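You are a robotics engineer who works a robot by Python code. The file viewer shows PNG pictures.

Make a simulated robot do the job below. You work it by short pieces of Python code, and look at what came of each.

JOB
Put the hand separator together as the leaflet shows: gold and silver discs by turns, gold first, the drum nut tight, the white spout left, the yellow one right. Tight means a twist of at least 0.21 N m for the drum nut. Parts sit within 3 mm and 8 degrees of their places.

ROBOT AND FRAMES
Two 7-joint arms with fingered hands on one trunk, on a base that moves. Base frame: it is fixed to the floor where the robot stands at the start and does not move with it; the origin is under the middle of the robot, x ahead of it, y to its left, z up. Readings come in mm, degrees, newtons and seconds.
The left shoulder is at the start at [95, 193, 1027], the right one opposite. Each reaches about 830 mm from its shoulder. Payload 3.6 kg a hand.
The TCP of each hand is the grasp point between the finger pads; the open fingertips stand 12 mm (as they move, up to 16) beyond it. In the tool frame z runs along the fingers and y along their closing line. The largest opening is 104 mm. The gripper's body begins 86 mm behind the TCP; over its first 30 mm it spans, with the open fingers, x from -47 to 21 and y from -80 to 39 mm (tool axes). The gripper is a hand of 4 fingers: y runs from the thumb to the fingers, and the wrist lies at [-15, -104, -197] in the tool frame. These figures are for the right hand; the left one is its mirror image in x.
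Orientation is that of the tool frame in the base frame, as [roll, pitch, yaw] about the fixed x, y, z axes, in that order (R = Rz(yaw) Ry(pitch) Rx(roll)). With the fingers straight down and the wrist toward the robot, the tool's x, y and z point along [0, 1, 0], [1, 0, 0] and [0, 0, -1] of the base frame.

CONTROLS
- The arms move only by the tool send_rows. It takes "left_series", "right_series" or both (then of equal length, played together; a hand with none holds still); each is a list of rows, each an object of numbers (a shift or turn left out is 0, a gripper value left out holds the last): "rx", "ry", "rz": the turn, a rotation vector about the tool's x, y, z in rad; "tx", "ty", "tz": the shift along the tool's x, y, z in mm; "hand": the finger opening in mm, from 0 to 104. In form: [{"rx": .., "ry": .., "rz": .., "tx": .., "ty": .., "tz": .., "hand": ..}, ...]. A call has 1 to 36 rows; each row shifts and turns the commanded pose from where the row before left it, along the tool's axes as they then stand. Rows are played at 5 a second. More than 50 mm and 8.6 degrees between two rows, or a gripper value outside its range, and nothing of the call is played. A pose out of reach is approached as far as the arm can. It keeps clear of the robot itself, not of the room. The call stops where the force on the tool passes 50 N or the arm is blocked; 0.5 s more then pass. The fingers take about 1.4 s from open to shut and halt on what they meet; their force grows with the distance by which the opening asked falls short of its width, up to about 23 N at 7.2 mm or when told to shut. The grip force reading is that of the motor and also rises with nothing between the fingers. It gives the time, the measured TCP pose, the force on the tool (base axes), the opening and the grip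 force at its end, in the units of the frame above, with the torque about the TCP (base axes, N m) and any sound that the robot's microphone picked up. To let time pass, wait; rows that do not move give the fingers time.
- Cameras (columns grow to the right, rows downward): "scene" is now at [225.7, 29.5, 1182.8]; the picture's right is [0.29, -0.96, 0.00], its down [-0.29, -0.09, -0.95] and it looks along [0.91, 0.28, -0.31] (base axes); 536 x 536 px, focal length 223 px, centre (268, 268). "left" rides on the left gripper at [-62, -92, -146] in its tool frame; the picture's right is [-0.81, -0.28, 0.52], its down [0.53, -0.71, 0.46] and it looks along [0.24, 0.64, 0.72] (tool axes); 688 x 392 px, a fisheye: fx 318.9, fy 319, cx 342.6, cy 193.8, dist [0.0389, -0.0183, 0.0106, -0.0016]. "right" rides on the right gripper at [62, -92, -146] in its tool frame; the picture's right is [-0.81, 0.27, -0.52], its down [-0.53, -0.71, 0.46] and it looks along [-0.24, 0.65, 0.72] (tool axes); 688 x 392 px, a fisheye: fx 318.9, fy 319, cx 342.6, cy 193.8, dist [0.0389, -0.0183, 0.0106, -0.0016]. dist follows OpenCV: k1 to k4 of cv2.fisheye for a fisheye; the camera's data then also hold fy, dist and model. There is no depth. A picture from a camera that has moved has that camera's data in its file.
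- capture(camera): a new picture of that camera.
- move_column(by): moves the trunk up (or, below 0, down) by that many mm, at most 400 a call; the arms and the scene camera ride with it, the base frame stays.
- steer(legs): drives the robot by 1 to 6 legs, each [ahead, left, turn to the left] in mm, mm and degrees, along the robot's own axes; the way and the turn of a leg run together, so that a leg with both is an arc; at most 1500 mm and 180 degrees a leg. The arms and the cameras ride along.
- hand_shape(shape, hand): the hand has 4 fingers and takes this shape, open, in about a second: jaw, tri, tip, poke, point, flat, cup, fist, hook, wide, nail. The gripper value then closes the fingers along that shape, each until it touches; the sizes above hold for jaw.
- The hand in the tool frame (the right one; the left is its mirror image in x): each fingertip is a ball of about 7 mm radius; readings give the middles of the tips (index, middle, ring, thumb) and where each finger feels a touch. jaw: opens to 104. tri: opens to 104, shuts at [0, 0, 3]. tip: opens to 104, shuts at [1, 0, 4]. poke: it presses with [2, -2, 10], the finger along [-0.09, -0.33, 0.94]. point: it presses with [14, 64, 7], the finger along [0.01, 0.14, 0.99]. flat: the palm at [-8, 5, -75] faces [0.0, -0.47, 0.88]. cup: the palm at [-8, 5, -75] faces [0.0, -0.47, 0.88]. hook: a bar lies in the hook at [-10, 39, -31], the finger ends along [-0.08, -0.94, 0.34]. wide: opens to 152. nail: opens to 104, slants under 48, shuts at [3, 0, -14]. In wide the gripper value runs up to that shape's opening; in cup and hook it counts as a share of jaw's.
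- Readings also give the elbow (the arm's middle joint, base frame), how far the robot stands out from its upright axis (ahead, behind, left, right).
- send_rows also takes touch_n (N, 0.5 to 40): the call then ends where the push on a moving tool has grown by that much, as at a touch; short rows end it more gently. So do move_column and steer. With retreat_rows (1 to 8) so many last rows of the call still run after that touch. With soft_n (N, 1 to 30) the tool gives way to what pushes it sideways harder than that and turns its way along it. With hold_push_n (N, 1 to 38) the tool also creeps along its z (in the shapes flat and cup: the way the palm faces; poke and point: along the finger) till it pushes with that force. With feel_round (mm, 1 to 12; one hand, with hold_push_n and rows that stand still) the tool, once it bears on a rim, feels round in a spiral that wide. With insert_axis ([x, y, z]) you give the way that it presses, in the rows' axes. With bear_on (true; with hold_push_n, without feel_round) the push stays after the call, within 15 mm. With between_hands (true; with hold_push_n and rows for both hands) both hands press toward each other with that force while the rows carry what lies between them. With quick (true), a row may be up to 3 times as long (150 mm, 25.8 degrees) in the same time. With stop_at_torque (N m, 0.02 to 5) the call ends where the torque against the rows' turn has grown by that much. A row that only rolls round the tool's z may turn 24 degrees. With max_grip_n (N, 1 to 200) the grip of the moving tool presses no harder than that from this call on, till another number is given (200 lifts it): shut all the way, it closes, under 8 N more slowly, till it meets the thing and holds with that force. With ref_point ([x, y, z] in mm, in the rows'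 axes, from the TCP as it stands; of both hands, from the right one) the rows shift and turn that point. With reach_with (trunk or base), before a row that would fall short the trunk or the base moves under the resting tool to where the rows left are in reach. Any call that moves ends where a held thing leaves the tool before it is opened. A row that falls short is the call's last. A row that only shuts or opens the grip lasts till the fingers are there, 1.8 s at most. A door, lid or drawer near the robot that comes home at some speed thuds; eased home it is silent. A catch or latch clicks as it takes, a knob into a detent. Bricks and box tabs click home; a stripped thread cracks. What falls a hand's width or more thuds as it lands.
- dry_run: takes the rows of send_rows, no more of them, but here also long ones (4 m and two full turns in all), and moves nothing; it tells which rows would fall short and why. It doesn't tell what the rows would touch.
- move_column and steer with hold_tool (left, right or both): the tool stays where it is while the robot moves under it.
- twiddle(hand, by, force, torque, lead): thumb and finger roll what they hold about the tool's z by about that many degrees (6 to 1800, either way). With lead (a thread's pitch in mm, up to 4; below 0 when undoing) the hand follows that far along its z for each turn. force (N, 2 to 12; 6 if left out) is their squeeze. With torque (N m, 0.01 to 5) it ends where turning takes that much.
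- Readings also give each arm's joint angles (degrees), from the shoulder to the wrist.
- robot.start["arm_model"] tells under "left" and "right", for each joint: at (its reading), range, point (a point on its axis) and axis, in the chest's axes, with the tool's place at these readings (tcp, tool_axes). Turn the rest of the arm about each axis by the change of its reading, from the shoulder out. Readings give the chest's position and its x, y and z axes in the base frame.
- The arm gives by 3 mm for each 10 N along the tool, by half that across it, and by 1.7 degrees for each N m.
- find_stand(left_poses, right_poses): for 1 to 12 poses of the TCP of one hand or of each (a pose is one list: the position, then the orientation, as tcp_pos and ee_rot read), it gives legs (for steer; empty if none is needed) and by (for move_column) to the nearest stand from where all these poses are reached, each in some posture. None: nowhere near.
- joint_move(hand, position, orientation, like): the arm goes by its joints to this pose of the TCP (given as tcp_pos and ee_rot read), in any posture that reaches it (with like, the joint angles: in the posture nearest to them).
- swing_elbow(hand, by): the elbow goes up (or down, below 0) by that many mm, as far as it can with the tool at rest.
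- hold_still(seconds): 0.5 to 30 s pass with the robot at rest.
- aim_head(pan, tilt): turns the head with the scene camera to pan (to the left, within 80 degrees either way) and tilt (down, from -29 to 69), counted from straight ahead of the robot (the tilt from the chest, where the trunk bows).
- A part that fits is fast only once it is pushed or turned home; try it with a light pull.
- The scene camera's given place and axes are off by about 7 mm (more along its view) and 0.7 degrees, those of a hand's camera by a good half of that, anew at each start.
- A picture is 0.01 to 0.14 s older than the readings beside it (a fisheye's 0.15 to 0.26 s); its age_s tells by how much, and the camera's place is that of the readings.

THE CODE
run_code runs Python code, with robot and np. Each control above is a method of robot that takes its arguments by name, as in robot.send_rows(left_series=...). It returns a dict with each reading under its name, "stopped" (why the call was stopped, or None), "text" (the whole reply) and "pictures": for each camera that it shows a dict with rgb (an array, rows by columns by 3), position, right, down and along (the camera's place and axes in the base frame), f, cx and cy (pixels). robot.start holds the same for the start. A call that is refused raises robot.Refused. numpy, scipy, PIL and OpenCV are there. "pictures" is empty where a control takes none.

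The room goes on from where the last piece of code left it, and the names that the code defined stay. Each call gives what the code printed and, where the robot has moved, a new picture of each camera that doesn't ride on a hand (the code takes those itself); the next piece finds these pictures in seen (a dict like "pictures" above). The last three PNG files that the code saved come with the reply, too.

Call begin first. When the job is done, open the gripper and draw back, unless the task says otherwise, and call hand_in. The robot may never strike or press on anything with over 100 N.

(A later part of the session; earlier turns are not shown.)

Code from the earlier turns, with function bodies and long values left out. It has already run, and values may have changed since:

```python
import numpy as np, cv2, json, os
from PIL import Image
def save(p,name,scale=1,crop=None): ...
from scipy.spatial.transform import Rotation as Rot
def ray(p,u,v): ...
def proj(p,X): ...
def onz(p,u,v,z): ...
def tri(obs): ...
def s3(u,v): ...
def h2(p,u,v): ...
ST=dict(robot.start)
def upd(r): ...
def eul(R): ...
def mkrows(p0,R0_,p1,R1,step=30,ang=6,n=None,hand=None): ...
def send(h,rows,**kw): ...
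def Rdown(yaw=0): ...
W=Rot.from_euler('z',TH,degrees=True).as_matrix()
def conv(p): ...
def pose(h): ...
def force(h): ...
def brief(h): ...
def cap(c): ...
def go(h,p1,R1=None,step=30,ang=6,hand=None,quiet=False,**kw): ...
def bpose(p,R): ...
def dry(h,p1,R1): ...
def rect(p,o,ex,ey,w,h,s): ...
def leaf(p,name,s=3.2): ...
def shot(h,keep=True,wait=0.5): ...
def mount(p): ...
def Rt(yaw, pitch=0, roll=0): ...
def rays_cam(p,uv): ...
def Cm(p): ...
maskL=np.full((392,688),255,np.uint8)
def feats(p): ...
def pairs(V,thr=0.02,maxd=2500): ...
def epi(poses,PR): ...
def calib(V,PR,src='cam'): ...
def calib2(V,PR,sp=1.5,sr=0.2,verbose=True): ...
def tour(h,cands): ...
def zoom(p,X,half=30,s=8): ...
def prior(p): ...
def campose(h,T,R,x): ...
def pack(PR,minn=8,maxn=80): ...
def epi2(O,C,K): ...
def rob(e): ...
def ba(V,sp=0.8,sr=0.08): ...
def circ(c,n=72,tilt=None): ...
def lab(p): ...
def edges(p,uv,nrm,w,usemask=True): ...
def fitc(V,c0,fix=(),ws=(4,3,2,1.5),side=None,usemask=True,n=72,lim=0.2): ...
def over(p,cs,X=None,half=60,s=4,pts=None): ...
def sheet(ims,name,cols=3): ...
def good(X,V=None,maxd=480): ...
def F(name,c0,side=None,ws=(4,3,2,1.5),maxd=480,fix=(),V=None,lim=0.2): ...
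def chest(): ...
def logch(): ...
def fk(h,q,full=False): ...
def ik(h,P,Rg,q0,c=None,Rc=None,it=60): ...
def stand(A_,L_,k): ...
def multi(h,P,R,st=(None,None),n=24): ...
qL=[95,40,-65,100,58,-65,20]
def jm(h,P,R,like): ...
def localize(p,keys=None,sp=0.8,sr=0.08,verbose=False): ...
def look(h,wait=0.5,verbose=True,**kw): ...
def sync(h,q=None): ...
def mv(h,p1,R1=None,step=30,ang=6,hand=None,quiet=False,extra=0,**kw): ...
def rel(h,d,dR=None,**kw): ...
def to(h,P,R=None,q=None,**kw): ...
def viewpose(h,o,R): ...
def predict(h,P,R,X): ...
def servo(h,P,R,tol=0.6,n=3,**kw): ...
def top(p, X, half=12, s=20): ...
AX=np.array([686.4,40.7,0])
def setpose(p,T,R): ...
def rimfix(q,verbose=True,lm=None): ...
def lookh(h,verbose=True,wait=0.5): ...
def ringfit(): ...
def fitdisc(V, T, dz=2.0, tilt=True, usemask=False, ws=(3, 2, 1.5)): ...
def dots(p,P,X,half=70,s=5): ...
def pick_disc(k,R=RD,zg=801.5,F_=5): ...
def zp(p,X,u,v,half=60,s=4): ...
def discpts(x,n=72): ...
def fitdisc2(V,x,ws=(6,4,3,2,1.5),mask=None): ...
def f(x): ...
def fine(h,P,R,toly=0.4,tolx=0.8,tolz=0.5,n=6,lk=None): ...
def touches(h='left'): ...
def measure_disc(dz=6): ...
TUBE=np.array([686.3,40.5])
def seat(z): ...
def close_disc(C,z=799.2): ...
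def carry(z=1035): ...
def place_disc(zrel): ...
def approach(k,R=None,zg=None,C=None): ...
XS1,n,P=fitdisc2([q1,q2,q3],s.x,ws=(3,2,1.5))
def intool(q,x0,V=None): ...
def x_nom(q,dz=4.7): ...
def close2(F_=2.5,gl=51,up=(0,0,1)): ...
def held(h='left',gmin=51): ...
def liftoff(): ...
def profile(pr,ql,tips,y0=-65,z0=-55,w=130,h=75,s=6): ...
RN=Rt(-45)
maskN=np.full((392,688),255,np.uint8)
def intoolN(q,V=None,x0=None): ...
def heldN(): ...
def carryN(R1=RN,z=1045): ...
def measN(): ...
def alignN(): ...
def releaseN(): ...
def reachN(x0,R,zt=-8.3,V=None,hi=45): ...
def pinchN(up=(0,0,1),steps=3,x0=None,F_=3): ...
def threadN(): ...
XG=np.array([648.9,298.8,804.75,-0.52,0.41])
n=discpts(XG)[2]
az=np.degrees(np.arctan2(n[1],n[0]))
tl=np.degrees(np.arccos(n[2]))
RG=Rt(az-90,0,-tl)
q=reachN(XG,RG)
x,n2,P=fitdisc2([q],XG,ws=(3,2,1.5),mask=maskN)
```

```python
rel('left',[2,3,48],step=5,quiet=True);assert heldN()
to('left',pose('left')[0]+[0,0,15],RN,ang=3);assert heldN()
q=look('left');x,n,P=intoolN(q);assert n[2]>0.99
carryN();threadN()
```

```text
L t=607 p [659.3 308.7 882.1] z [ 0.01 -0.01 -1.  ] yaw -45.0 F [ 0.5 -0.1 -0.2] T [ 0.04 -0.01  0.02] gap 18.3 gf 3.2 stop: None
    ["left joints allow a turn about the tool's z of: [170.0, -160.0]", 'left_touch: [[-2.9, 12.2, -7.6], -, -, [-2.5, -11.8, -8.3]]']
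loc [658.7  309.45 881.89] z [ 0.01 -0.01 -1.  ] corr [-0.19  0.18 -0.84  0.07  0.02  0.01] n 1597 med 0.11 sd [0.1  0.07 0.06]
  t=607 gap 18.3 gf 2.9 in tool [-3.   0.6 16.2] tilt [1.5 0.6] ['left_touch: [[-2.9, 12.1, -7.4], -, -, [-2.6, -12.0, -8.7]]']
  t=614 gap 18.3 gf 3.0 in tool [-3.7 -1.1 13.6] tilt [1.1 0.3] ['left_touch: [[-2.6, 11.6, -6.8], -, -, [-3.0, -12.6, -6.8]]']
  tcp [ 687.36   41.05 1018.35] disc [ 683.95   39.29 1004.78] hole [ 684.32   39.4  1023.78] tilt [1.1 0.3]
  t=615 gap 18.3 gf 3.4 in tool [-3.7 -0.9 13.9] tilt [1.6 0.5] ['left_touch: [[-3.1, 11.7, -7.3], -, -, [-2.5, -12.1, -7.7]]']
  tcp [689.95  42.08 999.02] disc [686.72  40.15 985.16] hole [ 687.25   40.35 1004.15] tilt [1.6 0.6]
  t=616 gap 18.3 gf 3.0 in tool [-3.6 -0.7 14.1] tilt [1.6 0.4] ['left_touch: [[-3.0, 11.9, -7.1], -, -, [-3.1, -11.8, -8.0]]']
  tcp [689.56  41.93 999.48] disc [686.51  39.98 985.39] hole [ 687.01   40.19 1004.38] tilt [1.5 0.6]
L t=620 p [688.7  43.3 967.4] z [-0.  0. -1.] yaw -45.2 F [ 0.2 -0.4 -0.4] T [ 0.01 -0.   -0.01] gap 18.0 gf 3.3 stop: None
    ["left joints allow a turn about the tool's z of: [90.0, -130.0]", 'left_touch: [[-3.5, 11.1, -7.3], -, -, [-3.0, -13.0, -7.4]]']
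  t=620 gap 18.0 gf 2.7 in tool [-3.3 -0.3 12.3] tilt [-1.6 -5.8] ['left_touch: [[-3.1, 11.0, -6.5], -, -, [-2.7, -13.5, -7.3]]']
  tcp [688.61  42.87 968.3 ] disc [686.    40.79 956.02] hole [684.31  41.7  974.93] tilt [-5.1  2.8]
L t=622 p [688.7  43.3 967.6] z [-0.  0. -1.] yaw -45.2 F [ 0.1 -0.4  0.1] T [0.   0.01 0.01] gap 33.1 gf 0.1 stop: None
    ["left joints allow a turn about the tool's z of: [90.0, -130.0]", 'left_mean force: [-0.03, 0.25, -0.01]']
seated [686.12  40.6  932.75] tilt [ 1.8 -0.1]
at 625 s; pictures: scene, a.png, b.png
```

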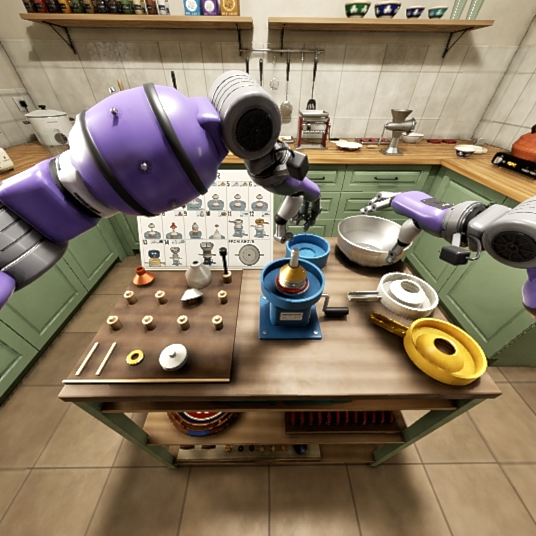

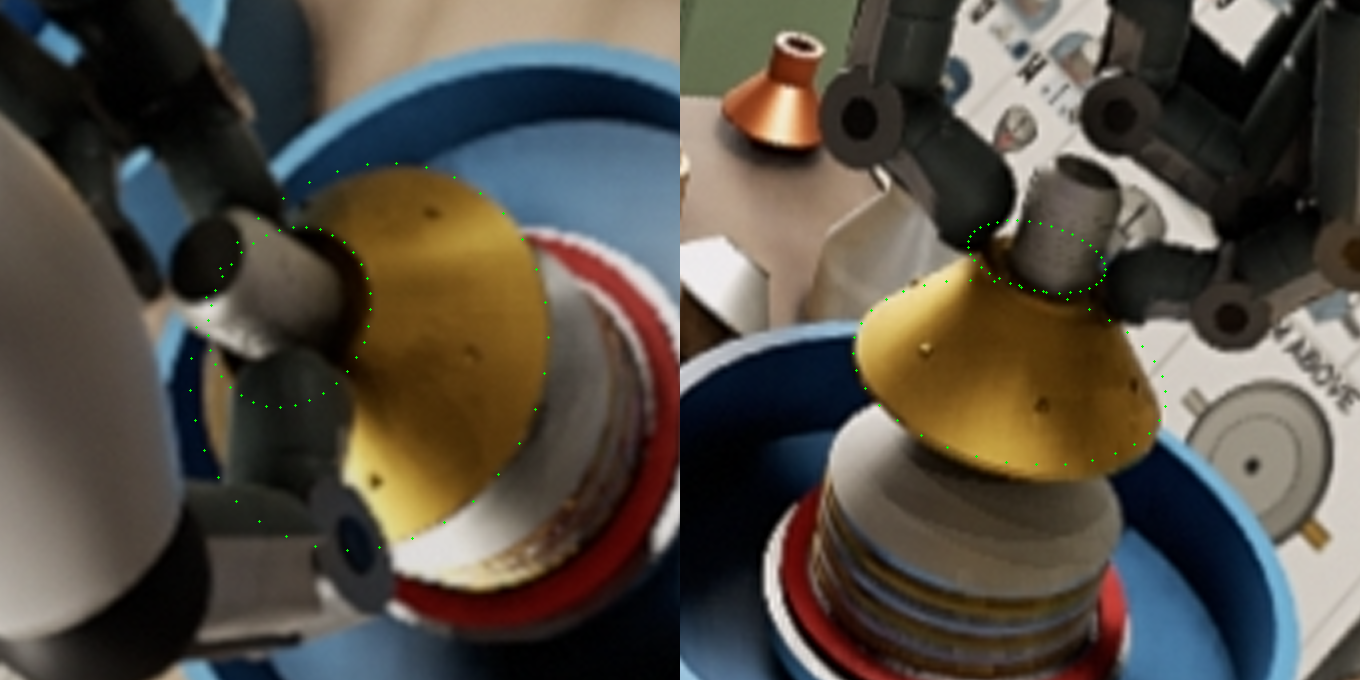

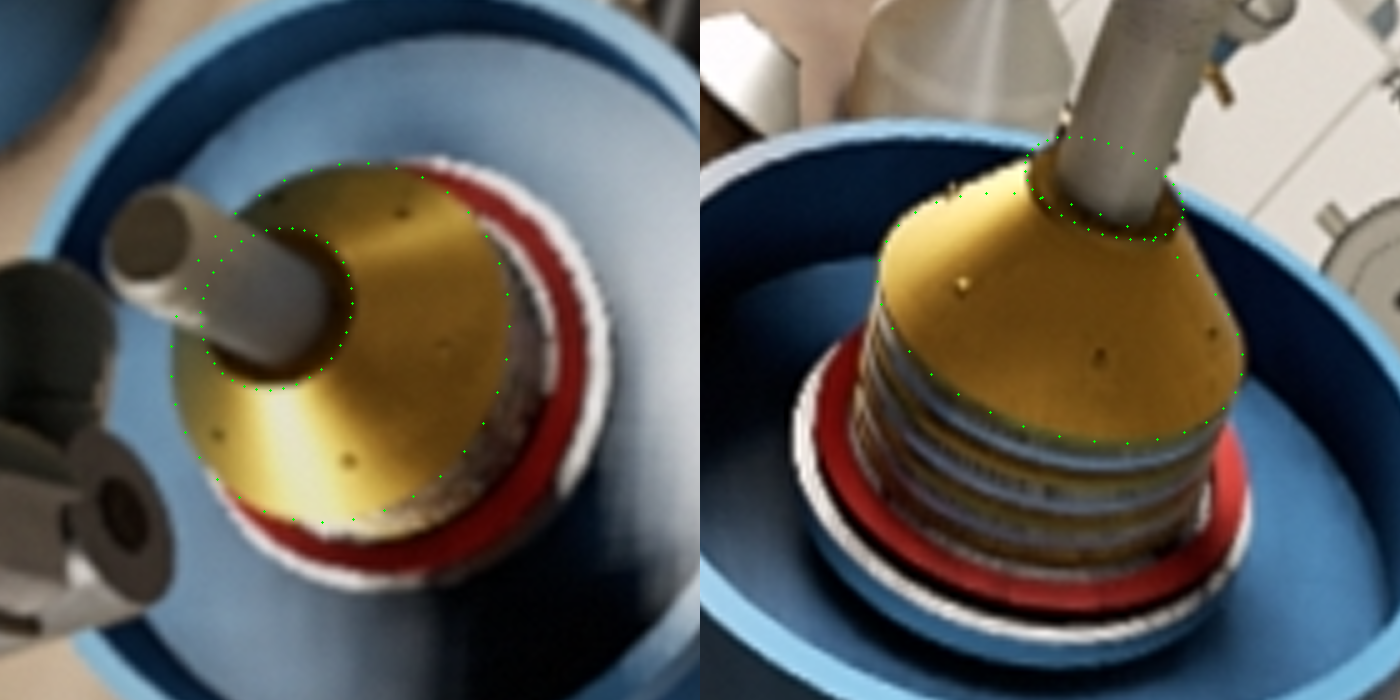

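```python
def seg(a,b,n=4): return [tuple(np.array(a)*(1-t)+np.array(b)*t) for t in np.linspace(0,1,n)]
HN=np.array(seg((-1,25,-14,8),(0,43,-17,9))+seg((0,43,-17,9),(-3,50,-42,10))+seg((-3,50,-42,10),(-8,32,-78,12))+seg((-1,-26,-14,8),(0,-46,-20,9))+seg((0,-46,-20,9),(-3,-38,-55,12))+seg((-3,-38,-55,12),(-12,-25,-85,15))
 +seg((9,-3,-47,8),(9,3,-31,9))+seg((9,3,-31,9),(9,28,-30,9))+seg((9,28,-30,9),(9,26,-70,10))+seg((25,-7,-55,8),(25,-4,-39,9))+seg((25,-4,-39,9),(26,21,-36,9))+seg((26,21,-36,9),(27,22,-70,10))
 +seg((35,20,-88,13),(32,-60,-125,18))+seg((-8,20,-88,13),(-8,-60,-125,18))+seg((15,-60,-140,35),(15,-104,-197,45))+[(-62,-92,-146,28)])
def lathe(c,prof,ds=2):
    out=[]
    for (r0,z0),(r1,z1) in zip(prof[:-1],prof[1:]):
        for t in np.linspace(0,1,max(2,int(np.hypot(r1-r0,z1-z0)/ds))): out.append((r0+(r1-r0)*t,z0+(z1-z0)*t))
    return np.array(c),np.array(out)
OBS={'hood':lathe((814,297.2),[(35,786),(35,823),(16,848),(16,858),(0,858)]),'plug':lathe((814.2,215),[(12,786),(12,812),(5,812),(5,888),(10,888),(10,904),(0,904)]),'top':lathe((813.7,461.4),[(29,799),(11,821),(11,834),(0,834)])}
for a_,l_ in[(732,215),(732,379),(650,297),(650,215),(650,379)]: OBS['peg%d_%d'%(a_,l_)]=lathe((a_,l_),[(12,786),(12,817),(6,817),(5,825),(0,825)])
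def clear(P,R,h='left',S=HN):
    X=S[:,:3]*([1,1,1] if h=='left' else [-1,1,1]);X=P+X@R.T;best=((X[:,2]-S[:,3]).min()-788,'tray')
    lf=(((X-[885,0,785])@np.array([-0.863,0,0.505]))-S[:,3]).min()
    if lf<best[0]: best=(lf,'leaf')
    for k,(c,pf) in OBS.items():
        r=np.linalg.norm(X[:,:2]-c,axis=1);d=np.hypot(r[:,None]-pf[:,0],X[:,2:3]-pf[:,1]);j=d.argmin(1);dd=d.min(1)
        inside=(r<np.interp(X[:,2],pf[:-1,1]+np.arange(len(pf)-1)*1e-6,pf[:-1,0]))&(X[:,2]<pf[:,1].max());dd=np.where(inside,-dd,dd)-S[:,3]
        if dd.min()<best[0]: best=(dd.min(),k)
    return best
nS=discpts(XS1)[2];TcS=XS1[:3]+21.2*nS;azS=np.degrees(np.arctan2(nS[1],nS[0]));tlS=np.degrees(np.arccos(nS[2]))
def RS(psi,rho): return Rt(azS-90,0,-tlS)@Rot.from_euler('z',-psi,degrees=True).as_matrix()@Rot.from_euler('y',rho,degrees=True).as_matrix()
print(RS(0,20)[:,2],RS(0,-20)[:,2])
for psi in range(-80,200,20):
    row=[]
    for rho in(-38,-28,-18,0,18,28):
        R=RS(psi,rho);P=TcS-R@[-2,-1,-8.3];c=clear(P,R);m=ik('left',P,R,qL)[1] if c[0]>0 else -9
        row.append('%4.0f %-4s m%-3d'%(c[0],c[1][:4],m))
    print(psi,'|'.join(row))
```

```text
[-0.29 -0.12 -0.95] [-0.78 -0.34 -0.53]
-80  -73 leaf m-9 | -62 leaf m-9 | -49 leaf m-9 | -22 leaf m-9 |   1 hood m-1 |  -9 top  m-9 
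-60  -84 leaf m-9 | -67 leaf m-9 | -46 leaf m-9 |  -6 hood m-9 |   3 hood m-1 |   9 hood m-1 
-40  -76 leaf m-9 | -54 leaf m-9 | -28 leaf m-9 |  -8 hood m-9 |   2 hood m-1 |   9 hood m-1 
-20  -49 leaf m-9 | -28 hood m-9 | -24 hood m-9 | -11 hood m-9 |   0 hood m-1 |   7 hood m23 
0  -35 hood m-9 | -35 hood m-9 | -29 hood m-9 | -17 hood m-9 |  -7 hood m-9 |  -1 hood m-9 
20  -31 hood m-9 | -27 hood m-9 | -20 hood m-9 | -17 hood m-9 | -10 hood m-9 |  -5 hood m-9 
40  -37 hood m-9 | -35 hood m-9 | -31 hood m-9 | -21 hood m-9 | -14 hood m-9 | -11 hood m-9 
60  -22 hood m-9 | -26 hood m-9 | -31 hood m-9 | -33 hood m-9 | -29 hood m-9 | -26 hood m-9 
80   -7 hood m-9 |  -9 hood m-9 | -13 hood m-9 | -24 hood m-9 | -33 hood m-9 | -36 hood m-9 
100    2 tray m42 |   3 tray m34 |   4 hood m28 |  -6 hood m-9 | -19 hood m-9 | -27 hood m-9 
120    7 tray m30 |   8 tray m25 |   8 tray m21 |   8 tray m14 | -10 hood m-9 | -16 hood m-9 
140   11 peg7 m19 |  14 peg7 m18 |  15 tray m16 |  13 hood m-1 |  -3 hood m-9 | -13 hood m-9 
160   11 peg7 m14 |  12 peg7 m13 |  12 peg7 m8  |   4 hood m-1 | -13 hood m-9 | -23 hood m-9 
180   19 hood m4  |  18 hood m-1 |  13 hood m-1 |  -5 hood m-9 | -24 leaf m-9 | -40 leaf m-9
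at 625 s; pictures: none, as the robot has not moved
```

```python
R=RS(125,-8);G=TcS-R@[-2,-1,-8.3];print(R,[clear(G-R[:,2]*d,R) for d in(0,12,25,45)],ik('left',G,R,qL))
to('left',[690,190,1040],RN,quiet=True);to('left',[740,310,960],Rt(-10),quiet=True)
a=G-R[:,2]*45;d=dry('left',[a[0],a[1],930],R);print(d[0]);assert d[0].startswith('every')
to('left',[a[0],a[1],930],R,ang=4);print(ST['left_joint angles'],W.T@ST['left_elbow'])
q=look('left');x,n2,P=fitdisc2([q],XS1,ws=(3,2,1.5),mask=maskL);print(x,XS1);save(q,'a.png',2)
```

```text
[[-0.81  0.36 -0.46]
 [ 0.53  0.78 -0.32]
 [ 0.24 -0.51 -0.83]] [(np.float64(9.441192669511338), 'tray'), (np.float64(17.068483181427563), 'hood'), (np.float64(16.835165881484222), 'hood'), (np.float64(24.473814668437242), 'hood')] (array([109.16,  22.09, -80.15,  45.37,  70.44, -98.54,  79.1 ]), np.float64(16.464612459782742), array([ 507.14,  378.98, 1061.44]))
every row is in reach
L t=633 p [763.2 315.5 928.9] z [-0.47 -0.32 -0.82] yaw 65.1 F [ 0.8 -0.   0. ] T [-0.01 -0.01 -0.01] gap 33.1 gf 0.1 stop: None
    ["left joints allow a turn about the tool's z of: [100.0, 0.0]"]
[119.4, 16.0, -73.6, 30.2, 64.9, -108.0, 67.4] [ 518.31  345.63 1123.2 ]
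loc [764.12 316.21 929.46] z [-0.47 -0.31 -0.83] corr [ 0.51  0.49  0.21  0.07  0.02 -0.01] n 284 med 0.36 sd [0.19 0.2  0.23]
[733.18 297.22 804.88  -0.24   0.63] [733.71 296.47 804.46  -0.26   0.61]
at 634 s; pictures: scene, a.png
```

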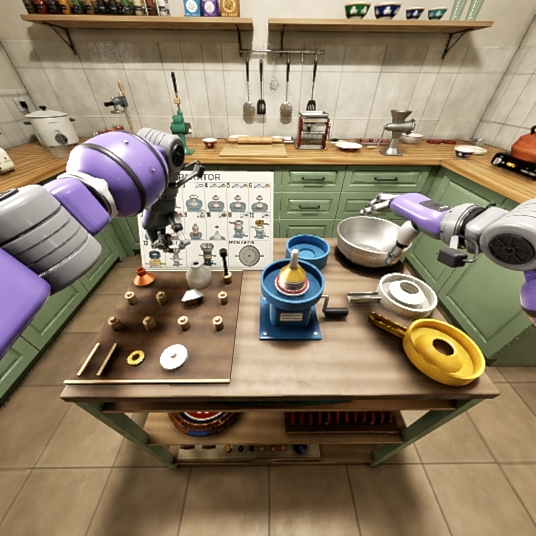

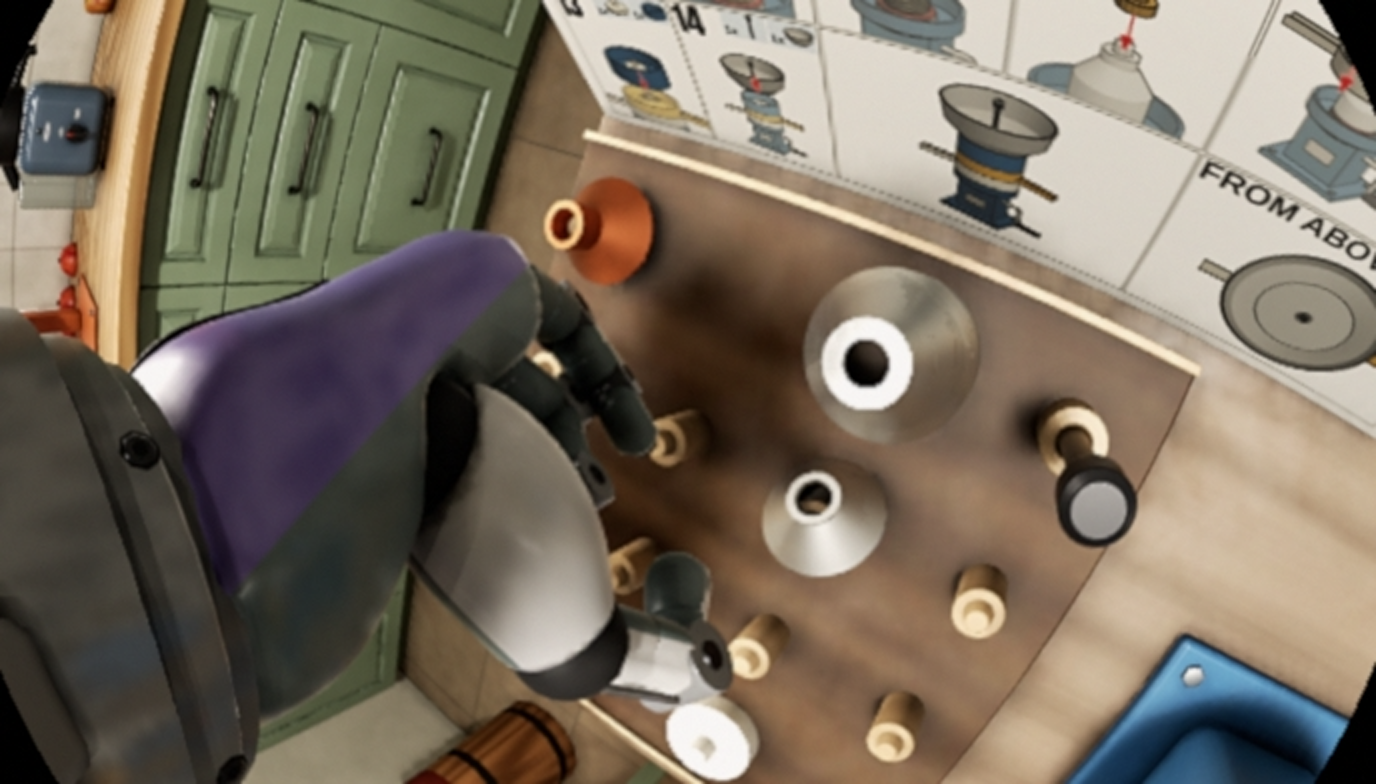

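```python
RS1=R.copy()
q=reachN(XS1,RS1);brief('left');print(ST['left_joint angles'],q['med'],q['dy'])
x,n2,P=fitdisc2([q],XS1,ws=(3,2,1.5),mask=maskN);Image.fromarray(dots(q,P,q['tcp'],70,6)).save('a.png');print(q['R'].T@(x[:3]+21.2*n2-q['tcp']),np.degrees(q['R'].T@n2))
```

```text
top seen [745.61 301.33 821.34] expected [745.77 301.67 821.1 ] [0.57 0.2  0.8 ]
  fine 0 err tool [-1.47  0.11 -1.73] ang 0.19 42
  fine 1 err tool [-1.04 -0.01  0.38] ang 0.34 43
  fine 2 err tool [ 0.05 -0.72  0.13] ang 0.47 35
  fine 3 err tool [ 0.7  -0.15 -0.36] ang 0.16 35
L t=644 p [740.3 300.2 815. ] z [-0.46 -0.33 -0.82] yaw 65.0 F [-0.   0.6  0.1] T [ 0.03 -0.02 -0.01] gap 34.4 gf 0.0 stop: None
    ['left_mean force: [0.0, -0.16, 0.09]']
[107.0, 21.5, -75.5, 44.9, 66.4, -99.6, 78.2] 0.8988727604044704 [ 0.03  0.97 -0.94  0.07  0.01 -0.04]
[ 0.06 -0.23 -7.22] [ -8.28   1.58 -56.67]
at 644 s; pictures: scene, a.png
```

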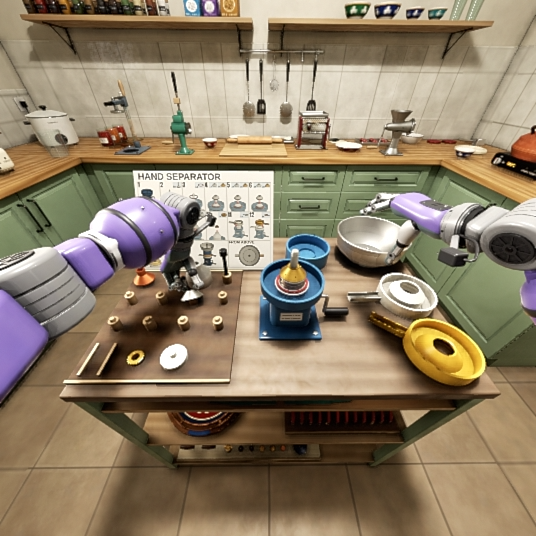

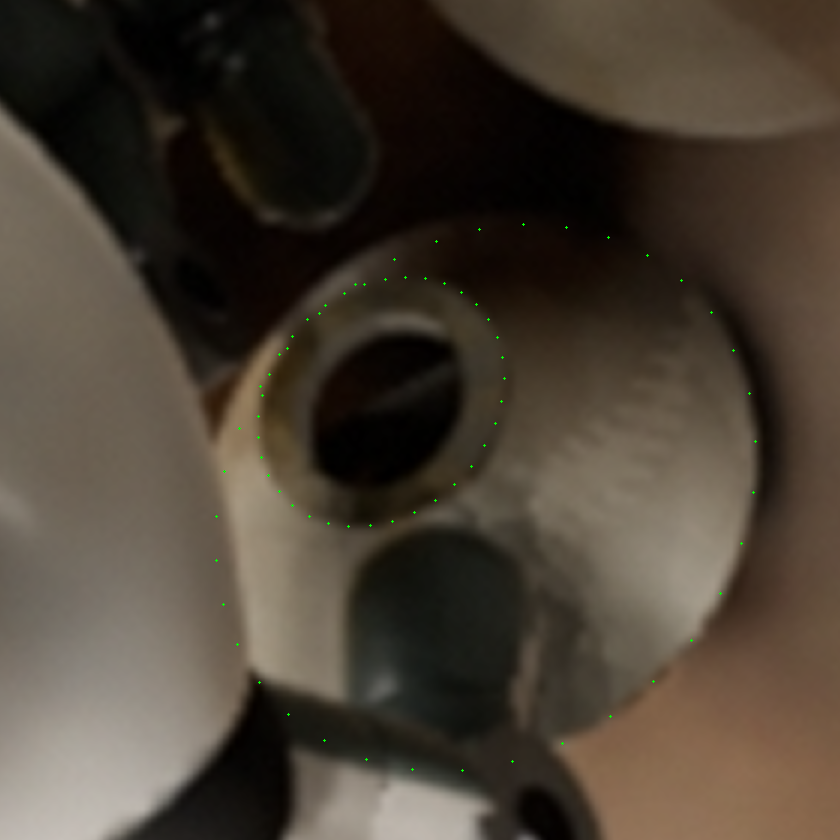

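```python
rel('left',RS1@[1.5,0,0.5],quiet=True);q=look('left')
x,n2,P=fitdisc2([q],XS1,ws=(3,2,1.5),mask=maskN);t=q['R'].T@(x[:3]+21.2*n2-q['tcp']);print(t,(proj(q,x[:3]+21.2*n2)-proj(q,q['tcp']))*6+420)
print(pinchN(up=nS))
```

```text
loc [739.24 301.62 814.21] z [-0.46 -0.32 -0.83] corr [ 0.07  0.85 -0.94  0.07  0.02 -0.01] n 34 med 0.89 sd [0.35 0.21 0.47]
[-2.06  0.71 -6.54] [[397.66 380.95]]
[739.3 301.5 815.9] gap 19.8 gf 2.8 ['left_touch: [[-1.4, 11.3, -7.1], -, -, [0.1, -11.6, -7.3]]'] ['left_mean force: [0.82, 0.58, 2.33]']
[740.5 302.  816.3] gap 19.1 gf 2.5 ['left_touch: [[-1.0, 11.5, -7.9], -, -, [-0.7, -12.3, -8.2]]'] ['left_mean force: [-0.46, -0.56, 0.89]']
[742.3 302.7 816.9] gap 18.9 gf 3.4 ['left_touch: [[-0.9, 12.0, -5.9], -, -, [-3.1, -12.0, -7.7]]'] ['left_mean force: [-0.29, 0.16, 0.15]']
[745.1 302.  820.2] gap 18.9 gf 2.8 ['left_touch: [[-1.3, 12.1, -7.0], -, -, [-3.1, -12.2, -7.6]]'] ['left_mean force: [0.08, 0.46, -0.02]']
True
at 652 s; pictures: scene, c.png
```

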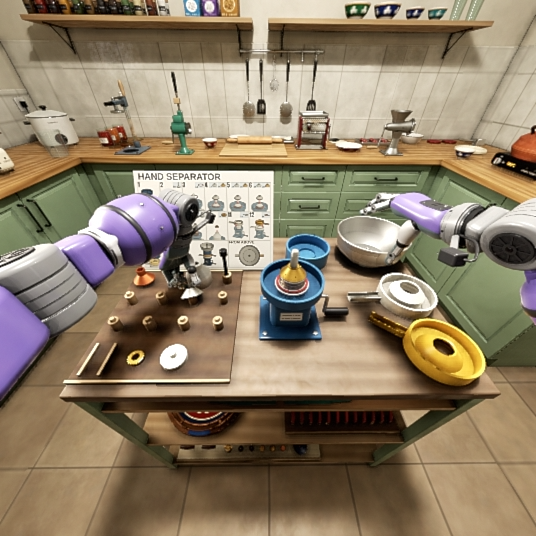

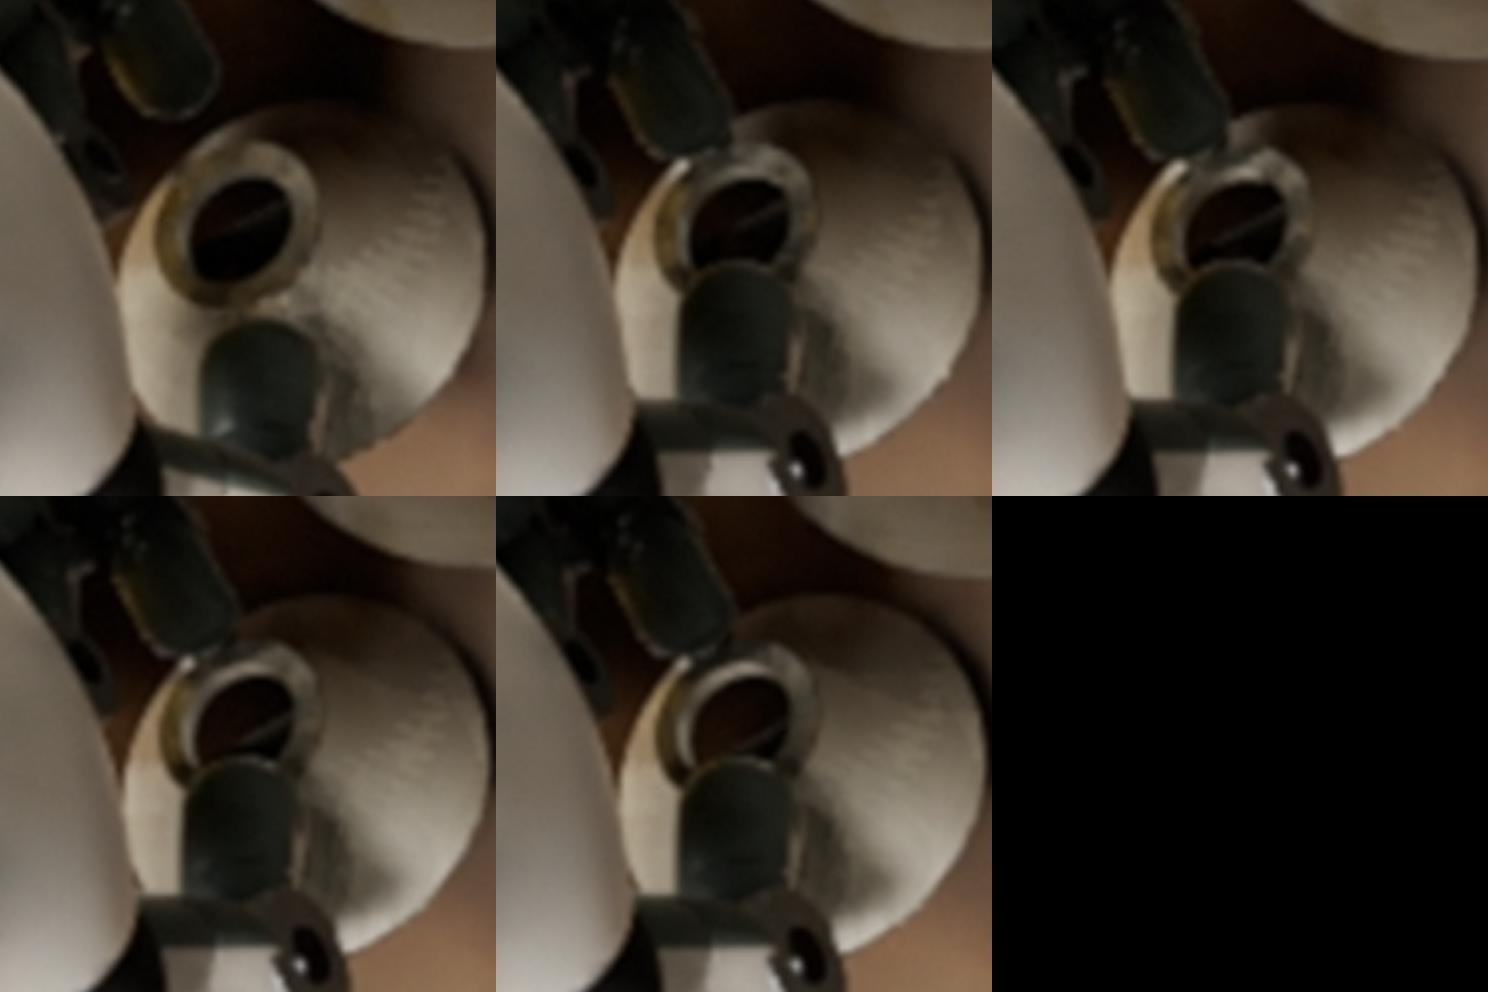

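```python
p,R=pose('left');print([clear(p+[0,0,d],R) for d in(0,10,20,40,60)])
rel('left',[0,1,50],step=5,quiet=True,touch_n=3);assert heldN()
rel('left',[-15,5,50],step=10,quiet=True);assert heldN()
to('left',[720,300,935],RN,ang=4,step=10);assert heldN()
q=look('left');x0=x_nom(q);x0[:3]=q['tcp']+q['R']@[1,-1,14];nn=q['R']@[-0.14,0,-0.99];x0[3:]=[-nn[1],nn[0]]
x,n,P=intoolN(q,x0=x0);Image.fromarray(dots(q,P,q['tcp'],70,6)).save('a.png');print(n)
```

```text
[(np.float64(15.326090791705724), 'tray'), (np.float64(18.20066223247953), 'hood'), (np.float64(20.920153597656977), 'hood'), (np.float64(31.63573670821112), 'hood'), (np.float64(40.448764354600144), 'hood')]
L t=662 p [719.8 302.  934.1] z [ 0.01  0.   -1.  ] yaw -44.6 F [ 0.6  0.1 -0.4] T [0.02 0.   0.02] gap 17.6 gf 2.9 stop: None
    ["left joints allow a turn about the tool's z of: [90.0, -200.0]", 'left_touch: [[-1.2, 12.3, -7.4], -, -, [-3.7, -12.1, -8.1]]']
loc [719.66 301.81 933.97] z [ 0.  0. -1.] corr [ 0.02 -0.28  0.33 -0.03 -0.14  0.01] n 1256 med 0.14 sd [0.11 0.08 0.09]
  t=663 gap 17.6 gf 3.1 in tool [-0.4  0.5 15.4] tilt [-6.5 -2.7] ['left_touch: [[-2.8, 12.8, -7.7], -, -, [-3.8, -12.1, -8.1]]']
[-0.12 -0.05  0.99]
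at 663 s; pictures: scene, a.png
```

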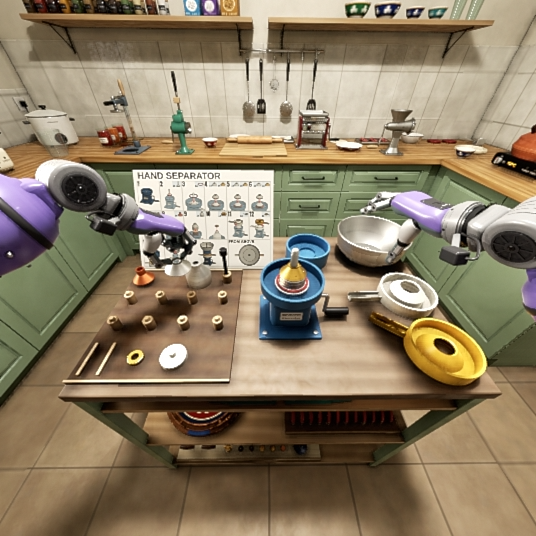

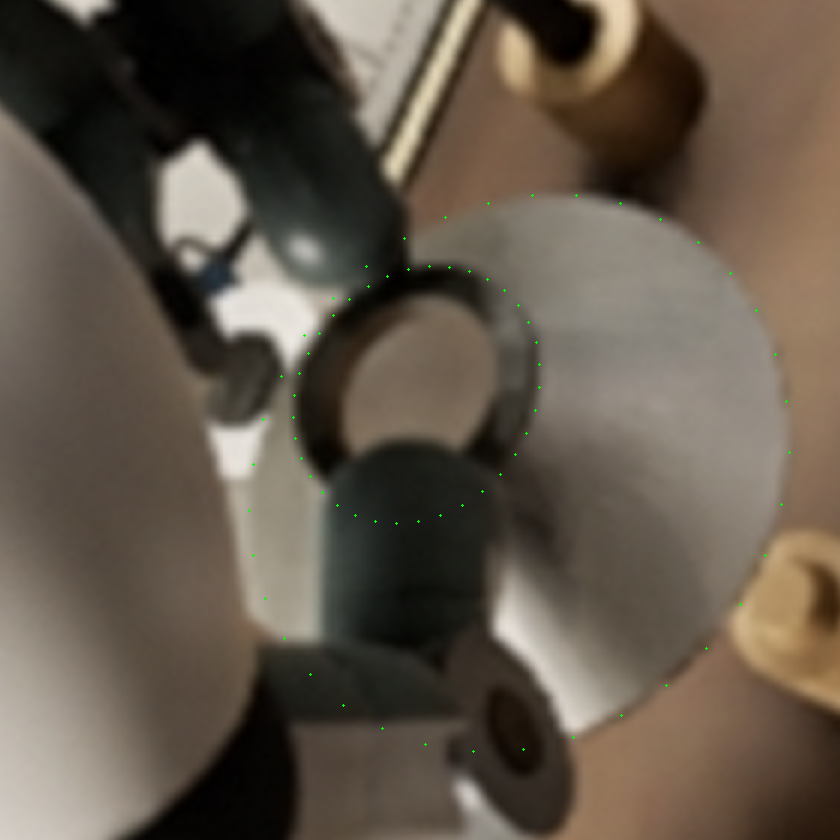

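```python
R8=RN@Rot.from_euler('y',-6,degrees=True).as_matrix();nt=np.array([-0.113,0,-0.994]);print(R8@nt)
if (R8@nt)[2]<0.999: R8=RN@Rot.from_euler('y',6,degrees=True).as_matrix();print(R8@nt)
_old=intoolN
def intoolN(q,V=None,x0=None): return _old(q,V,list(q['tcp']+q['R']@[-0.8,-0.5,14.3])+[0,0])
def carryN(R1=RN,z=1045):
    p,R=pose('left')
    a=np.array([p[0],p[1],max(960,p[2]+10)]);b=np.array([690,190,z]);c=AX+[0,0,z]-R1@[-3,-1,-7]
    rows=mkrows(p,R,a,R,12)+mkrows(a,R,b,R1,20,4)+mkrows(b,R1,c,R1,20)+mkrows(c,R1,c*[1,1,0]+[0,0,1020],R1,10)
    send('left',rows);assert heldN() and not ST['stopped'],ST['text']
carryN(R8);threadN()
```

```text
[-0.01 -0.01  1.  ]
  t=668 gap 17.6 gf 2.4 in tool [-0.8  0.1 15.2] tilt [-5.7 -1.2] ['left_touch: [[-1.5, 12.0, -6.3], -, -, [-3.4, -12.3, -6.8]]']
  tcp [ 686.24   40.86 1018.88] disc [ 684.61   39.18 1003.82] hole [ 684.35   39.45 1022.82] tilt [-0.8  0.8]
  t=670 gap 17.6 gf 2.7 in tool [-0.9  0.1 15.5] tilt [-4.5 -0.6] ['left_touch: [[-2.8, 12.0, -6.7], -, -, [-3.8, -11.7, -7.3]]']
  tcp [ 688.6    42.03 1001.86] disc [686.89  40.24 986.54] hole [ 687.07   40.64 1005.54] tilt [0.6 1.2]
L t=673 p [688.6  41.6 969.7] z [-0.07 -0.07 -0.99] yaw -45.4 F [-1.3 -0.5 -0.4] T [ 0.01  0.01 -0.05] gap 17.6 gf 3.4 stop: None
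    ["left joints allow a turn about the tool's z of: [90.0, -130.0]", 'left_touch: [[-1.7, 12.4, -7.0], -, -, [-4.1, -11.9, -8.9]]']
  t=674 gap 17.6 gf 3.0 in tool [-0.9  0.  13.7] tilt [-7.9  0.2] ['left_touch: [[-2.0, 13.0, -7.1], -, -, [-3.7, -12.0, -8.3]]']
  tcp [688.75  41.13 970.05] disc [687.18  39.54 956.54] hole [686.72  38.97 975.53] tilt [-1.4 -1.7]
L t=676 p [688.6  41.7 969.9] z [-0.07 -0.07 -0.99] yaw -45.4 F [0.1 0.6 0.2] T [-0.04  0.02 -0.04] gap 32.2 gf 0.0 stop: None
    ["left joints allow a turn about the tool's z of: [90.0, -130.0]", 'left_mean force: [-0.2, 0.03, -0.06]']
seated [686.64  40.32 935.99] tilt [0.7 1.3]
at 679 s; pictures: scene, a.png, b.png
```

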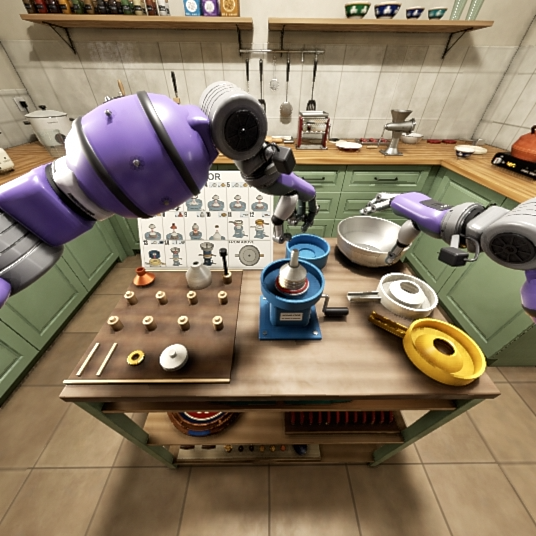

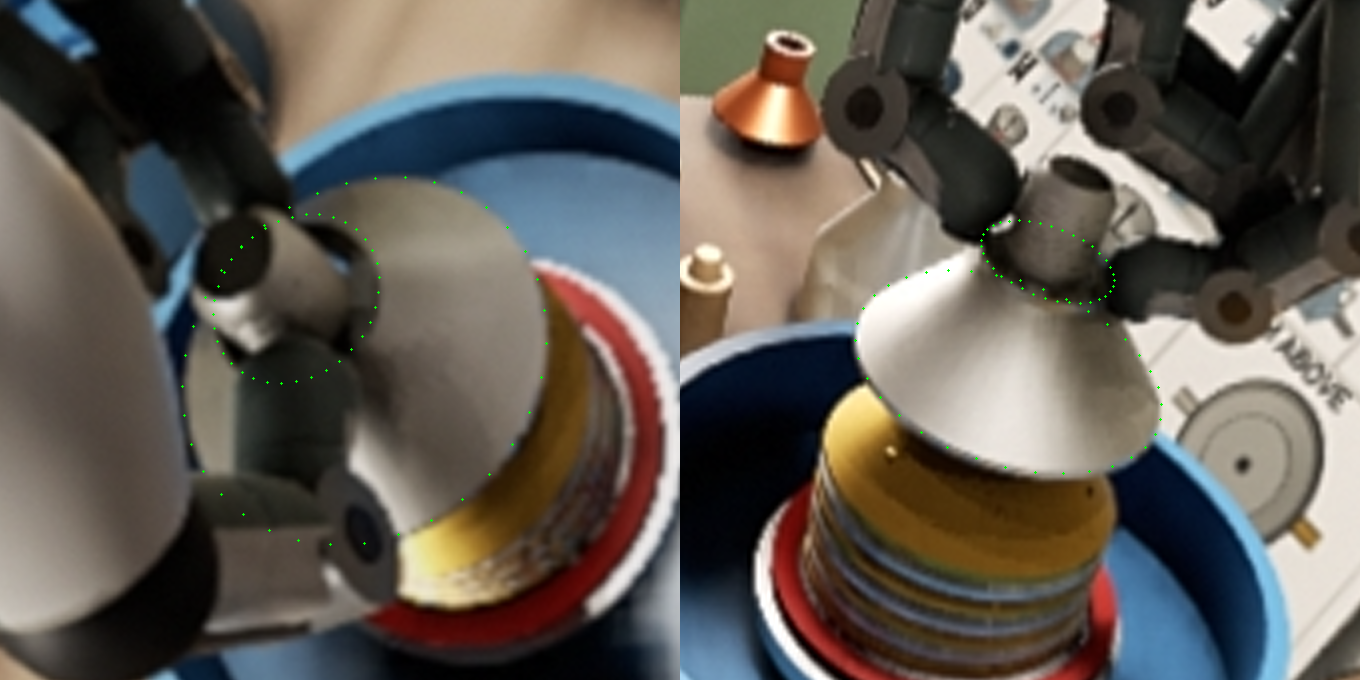

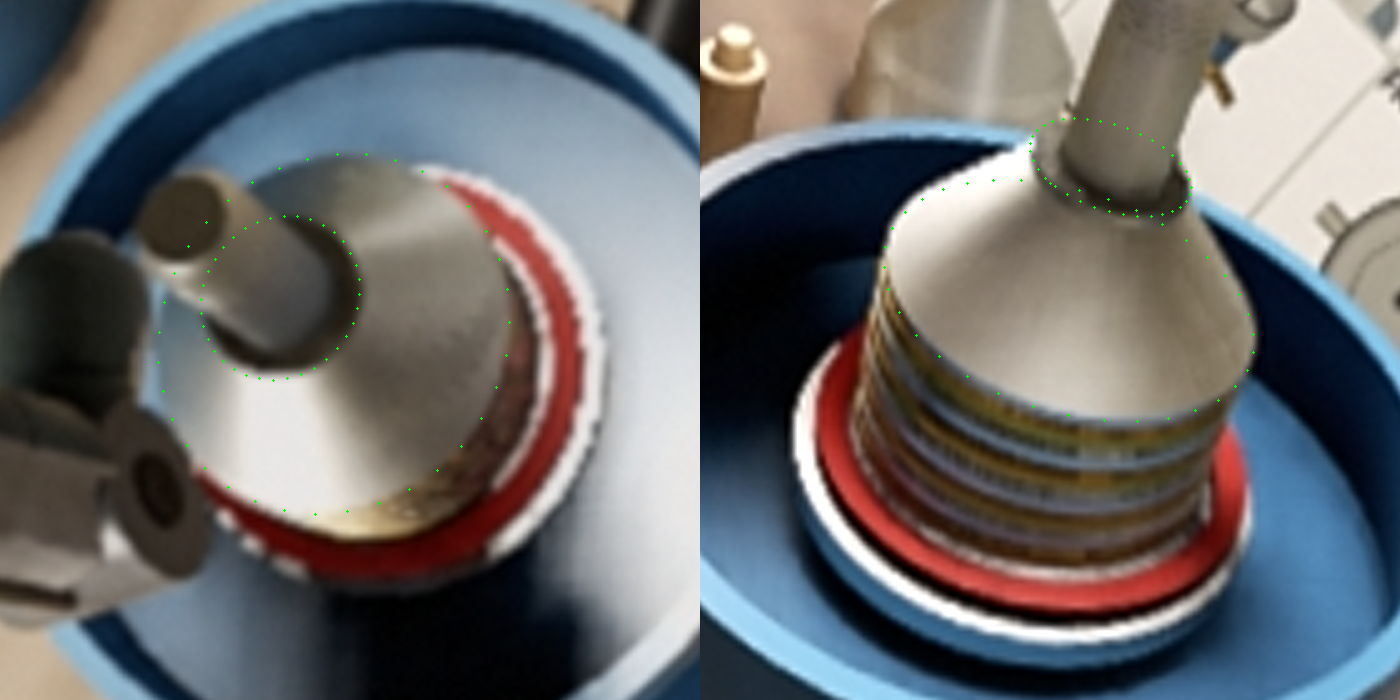

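```python
intoolN=_old
to('left',[690,190,1040],RN,quiet=True);upd(robot.hand_shape(shape='tri',hand='left'))
R=Rt(-20);to('left',[790,480,930],R,hand=46,quiet=True);q1=look('left')
to('left',[813.7,461.4,875],R,quiet=True);q=look('left')
a=fitc([q1,q]+good(np.array([813.7,461.4,834])),[813.7,461.4,834,11],ws=(2,2,1.5),usemask=False,side='far');print(a)
b=fitc([q1,q],[813.7,461.4,799.3,29],ws=(2,2,1.5),side=48);print(b)
sheet([over(p,[a[0],b[0]],X=[813.7,461.4,815],half=55,s=6) for p in(q1,q)],'a.png',2)
```

```text
loc [793.66 479.34 932.45] z [-0.  0. -1.] corr [ 0.16  0.18  0.13 -0.03 -0.02  0.15] n 1101 med 0.15 sd [0.1  0.08 0.08]
loc [812.95 463.26 874.47] z [ 0. -0. -1.] corr [-0.12 -0.4  -0.29 -0.04  0.01  0.11] n 716 med 0.17 sd [0.1  0.07 0.12]
(array([817.7 , 462.24, 828.45,  12.5 ]), 0.21, 137)
(array([812.71, 461.15, 802.03,  28.83]), 0.03, 105)
at 686 s; pictures: scene, a.png
```

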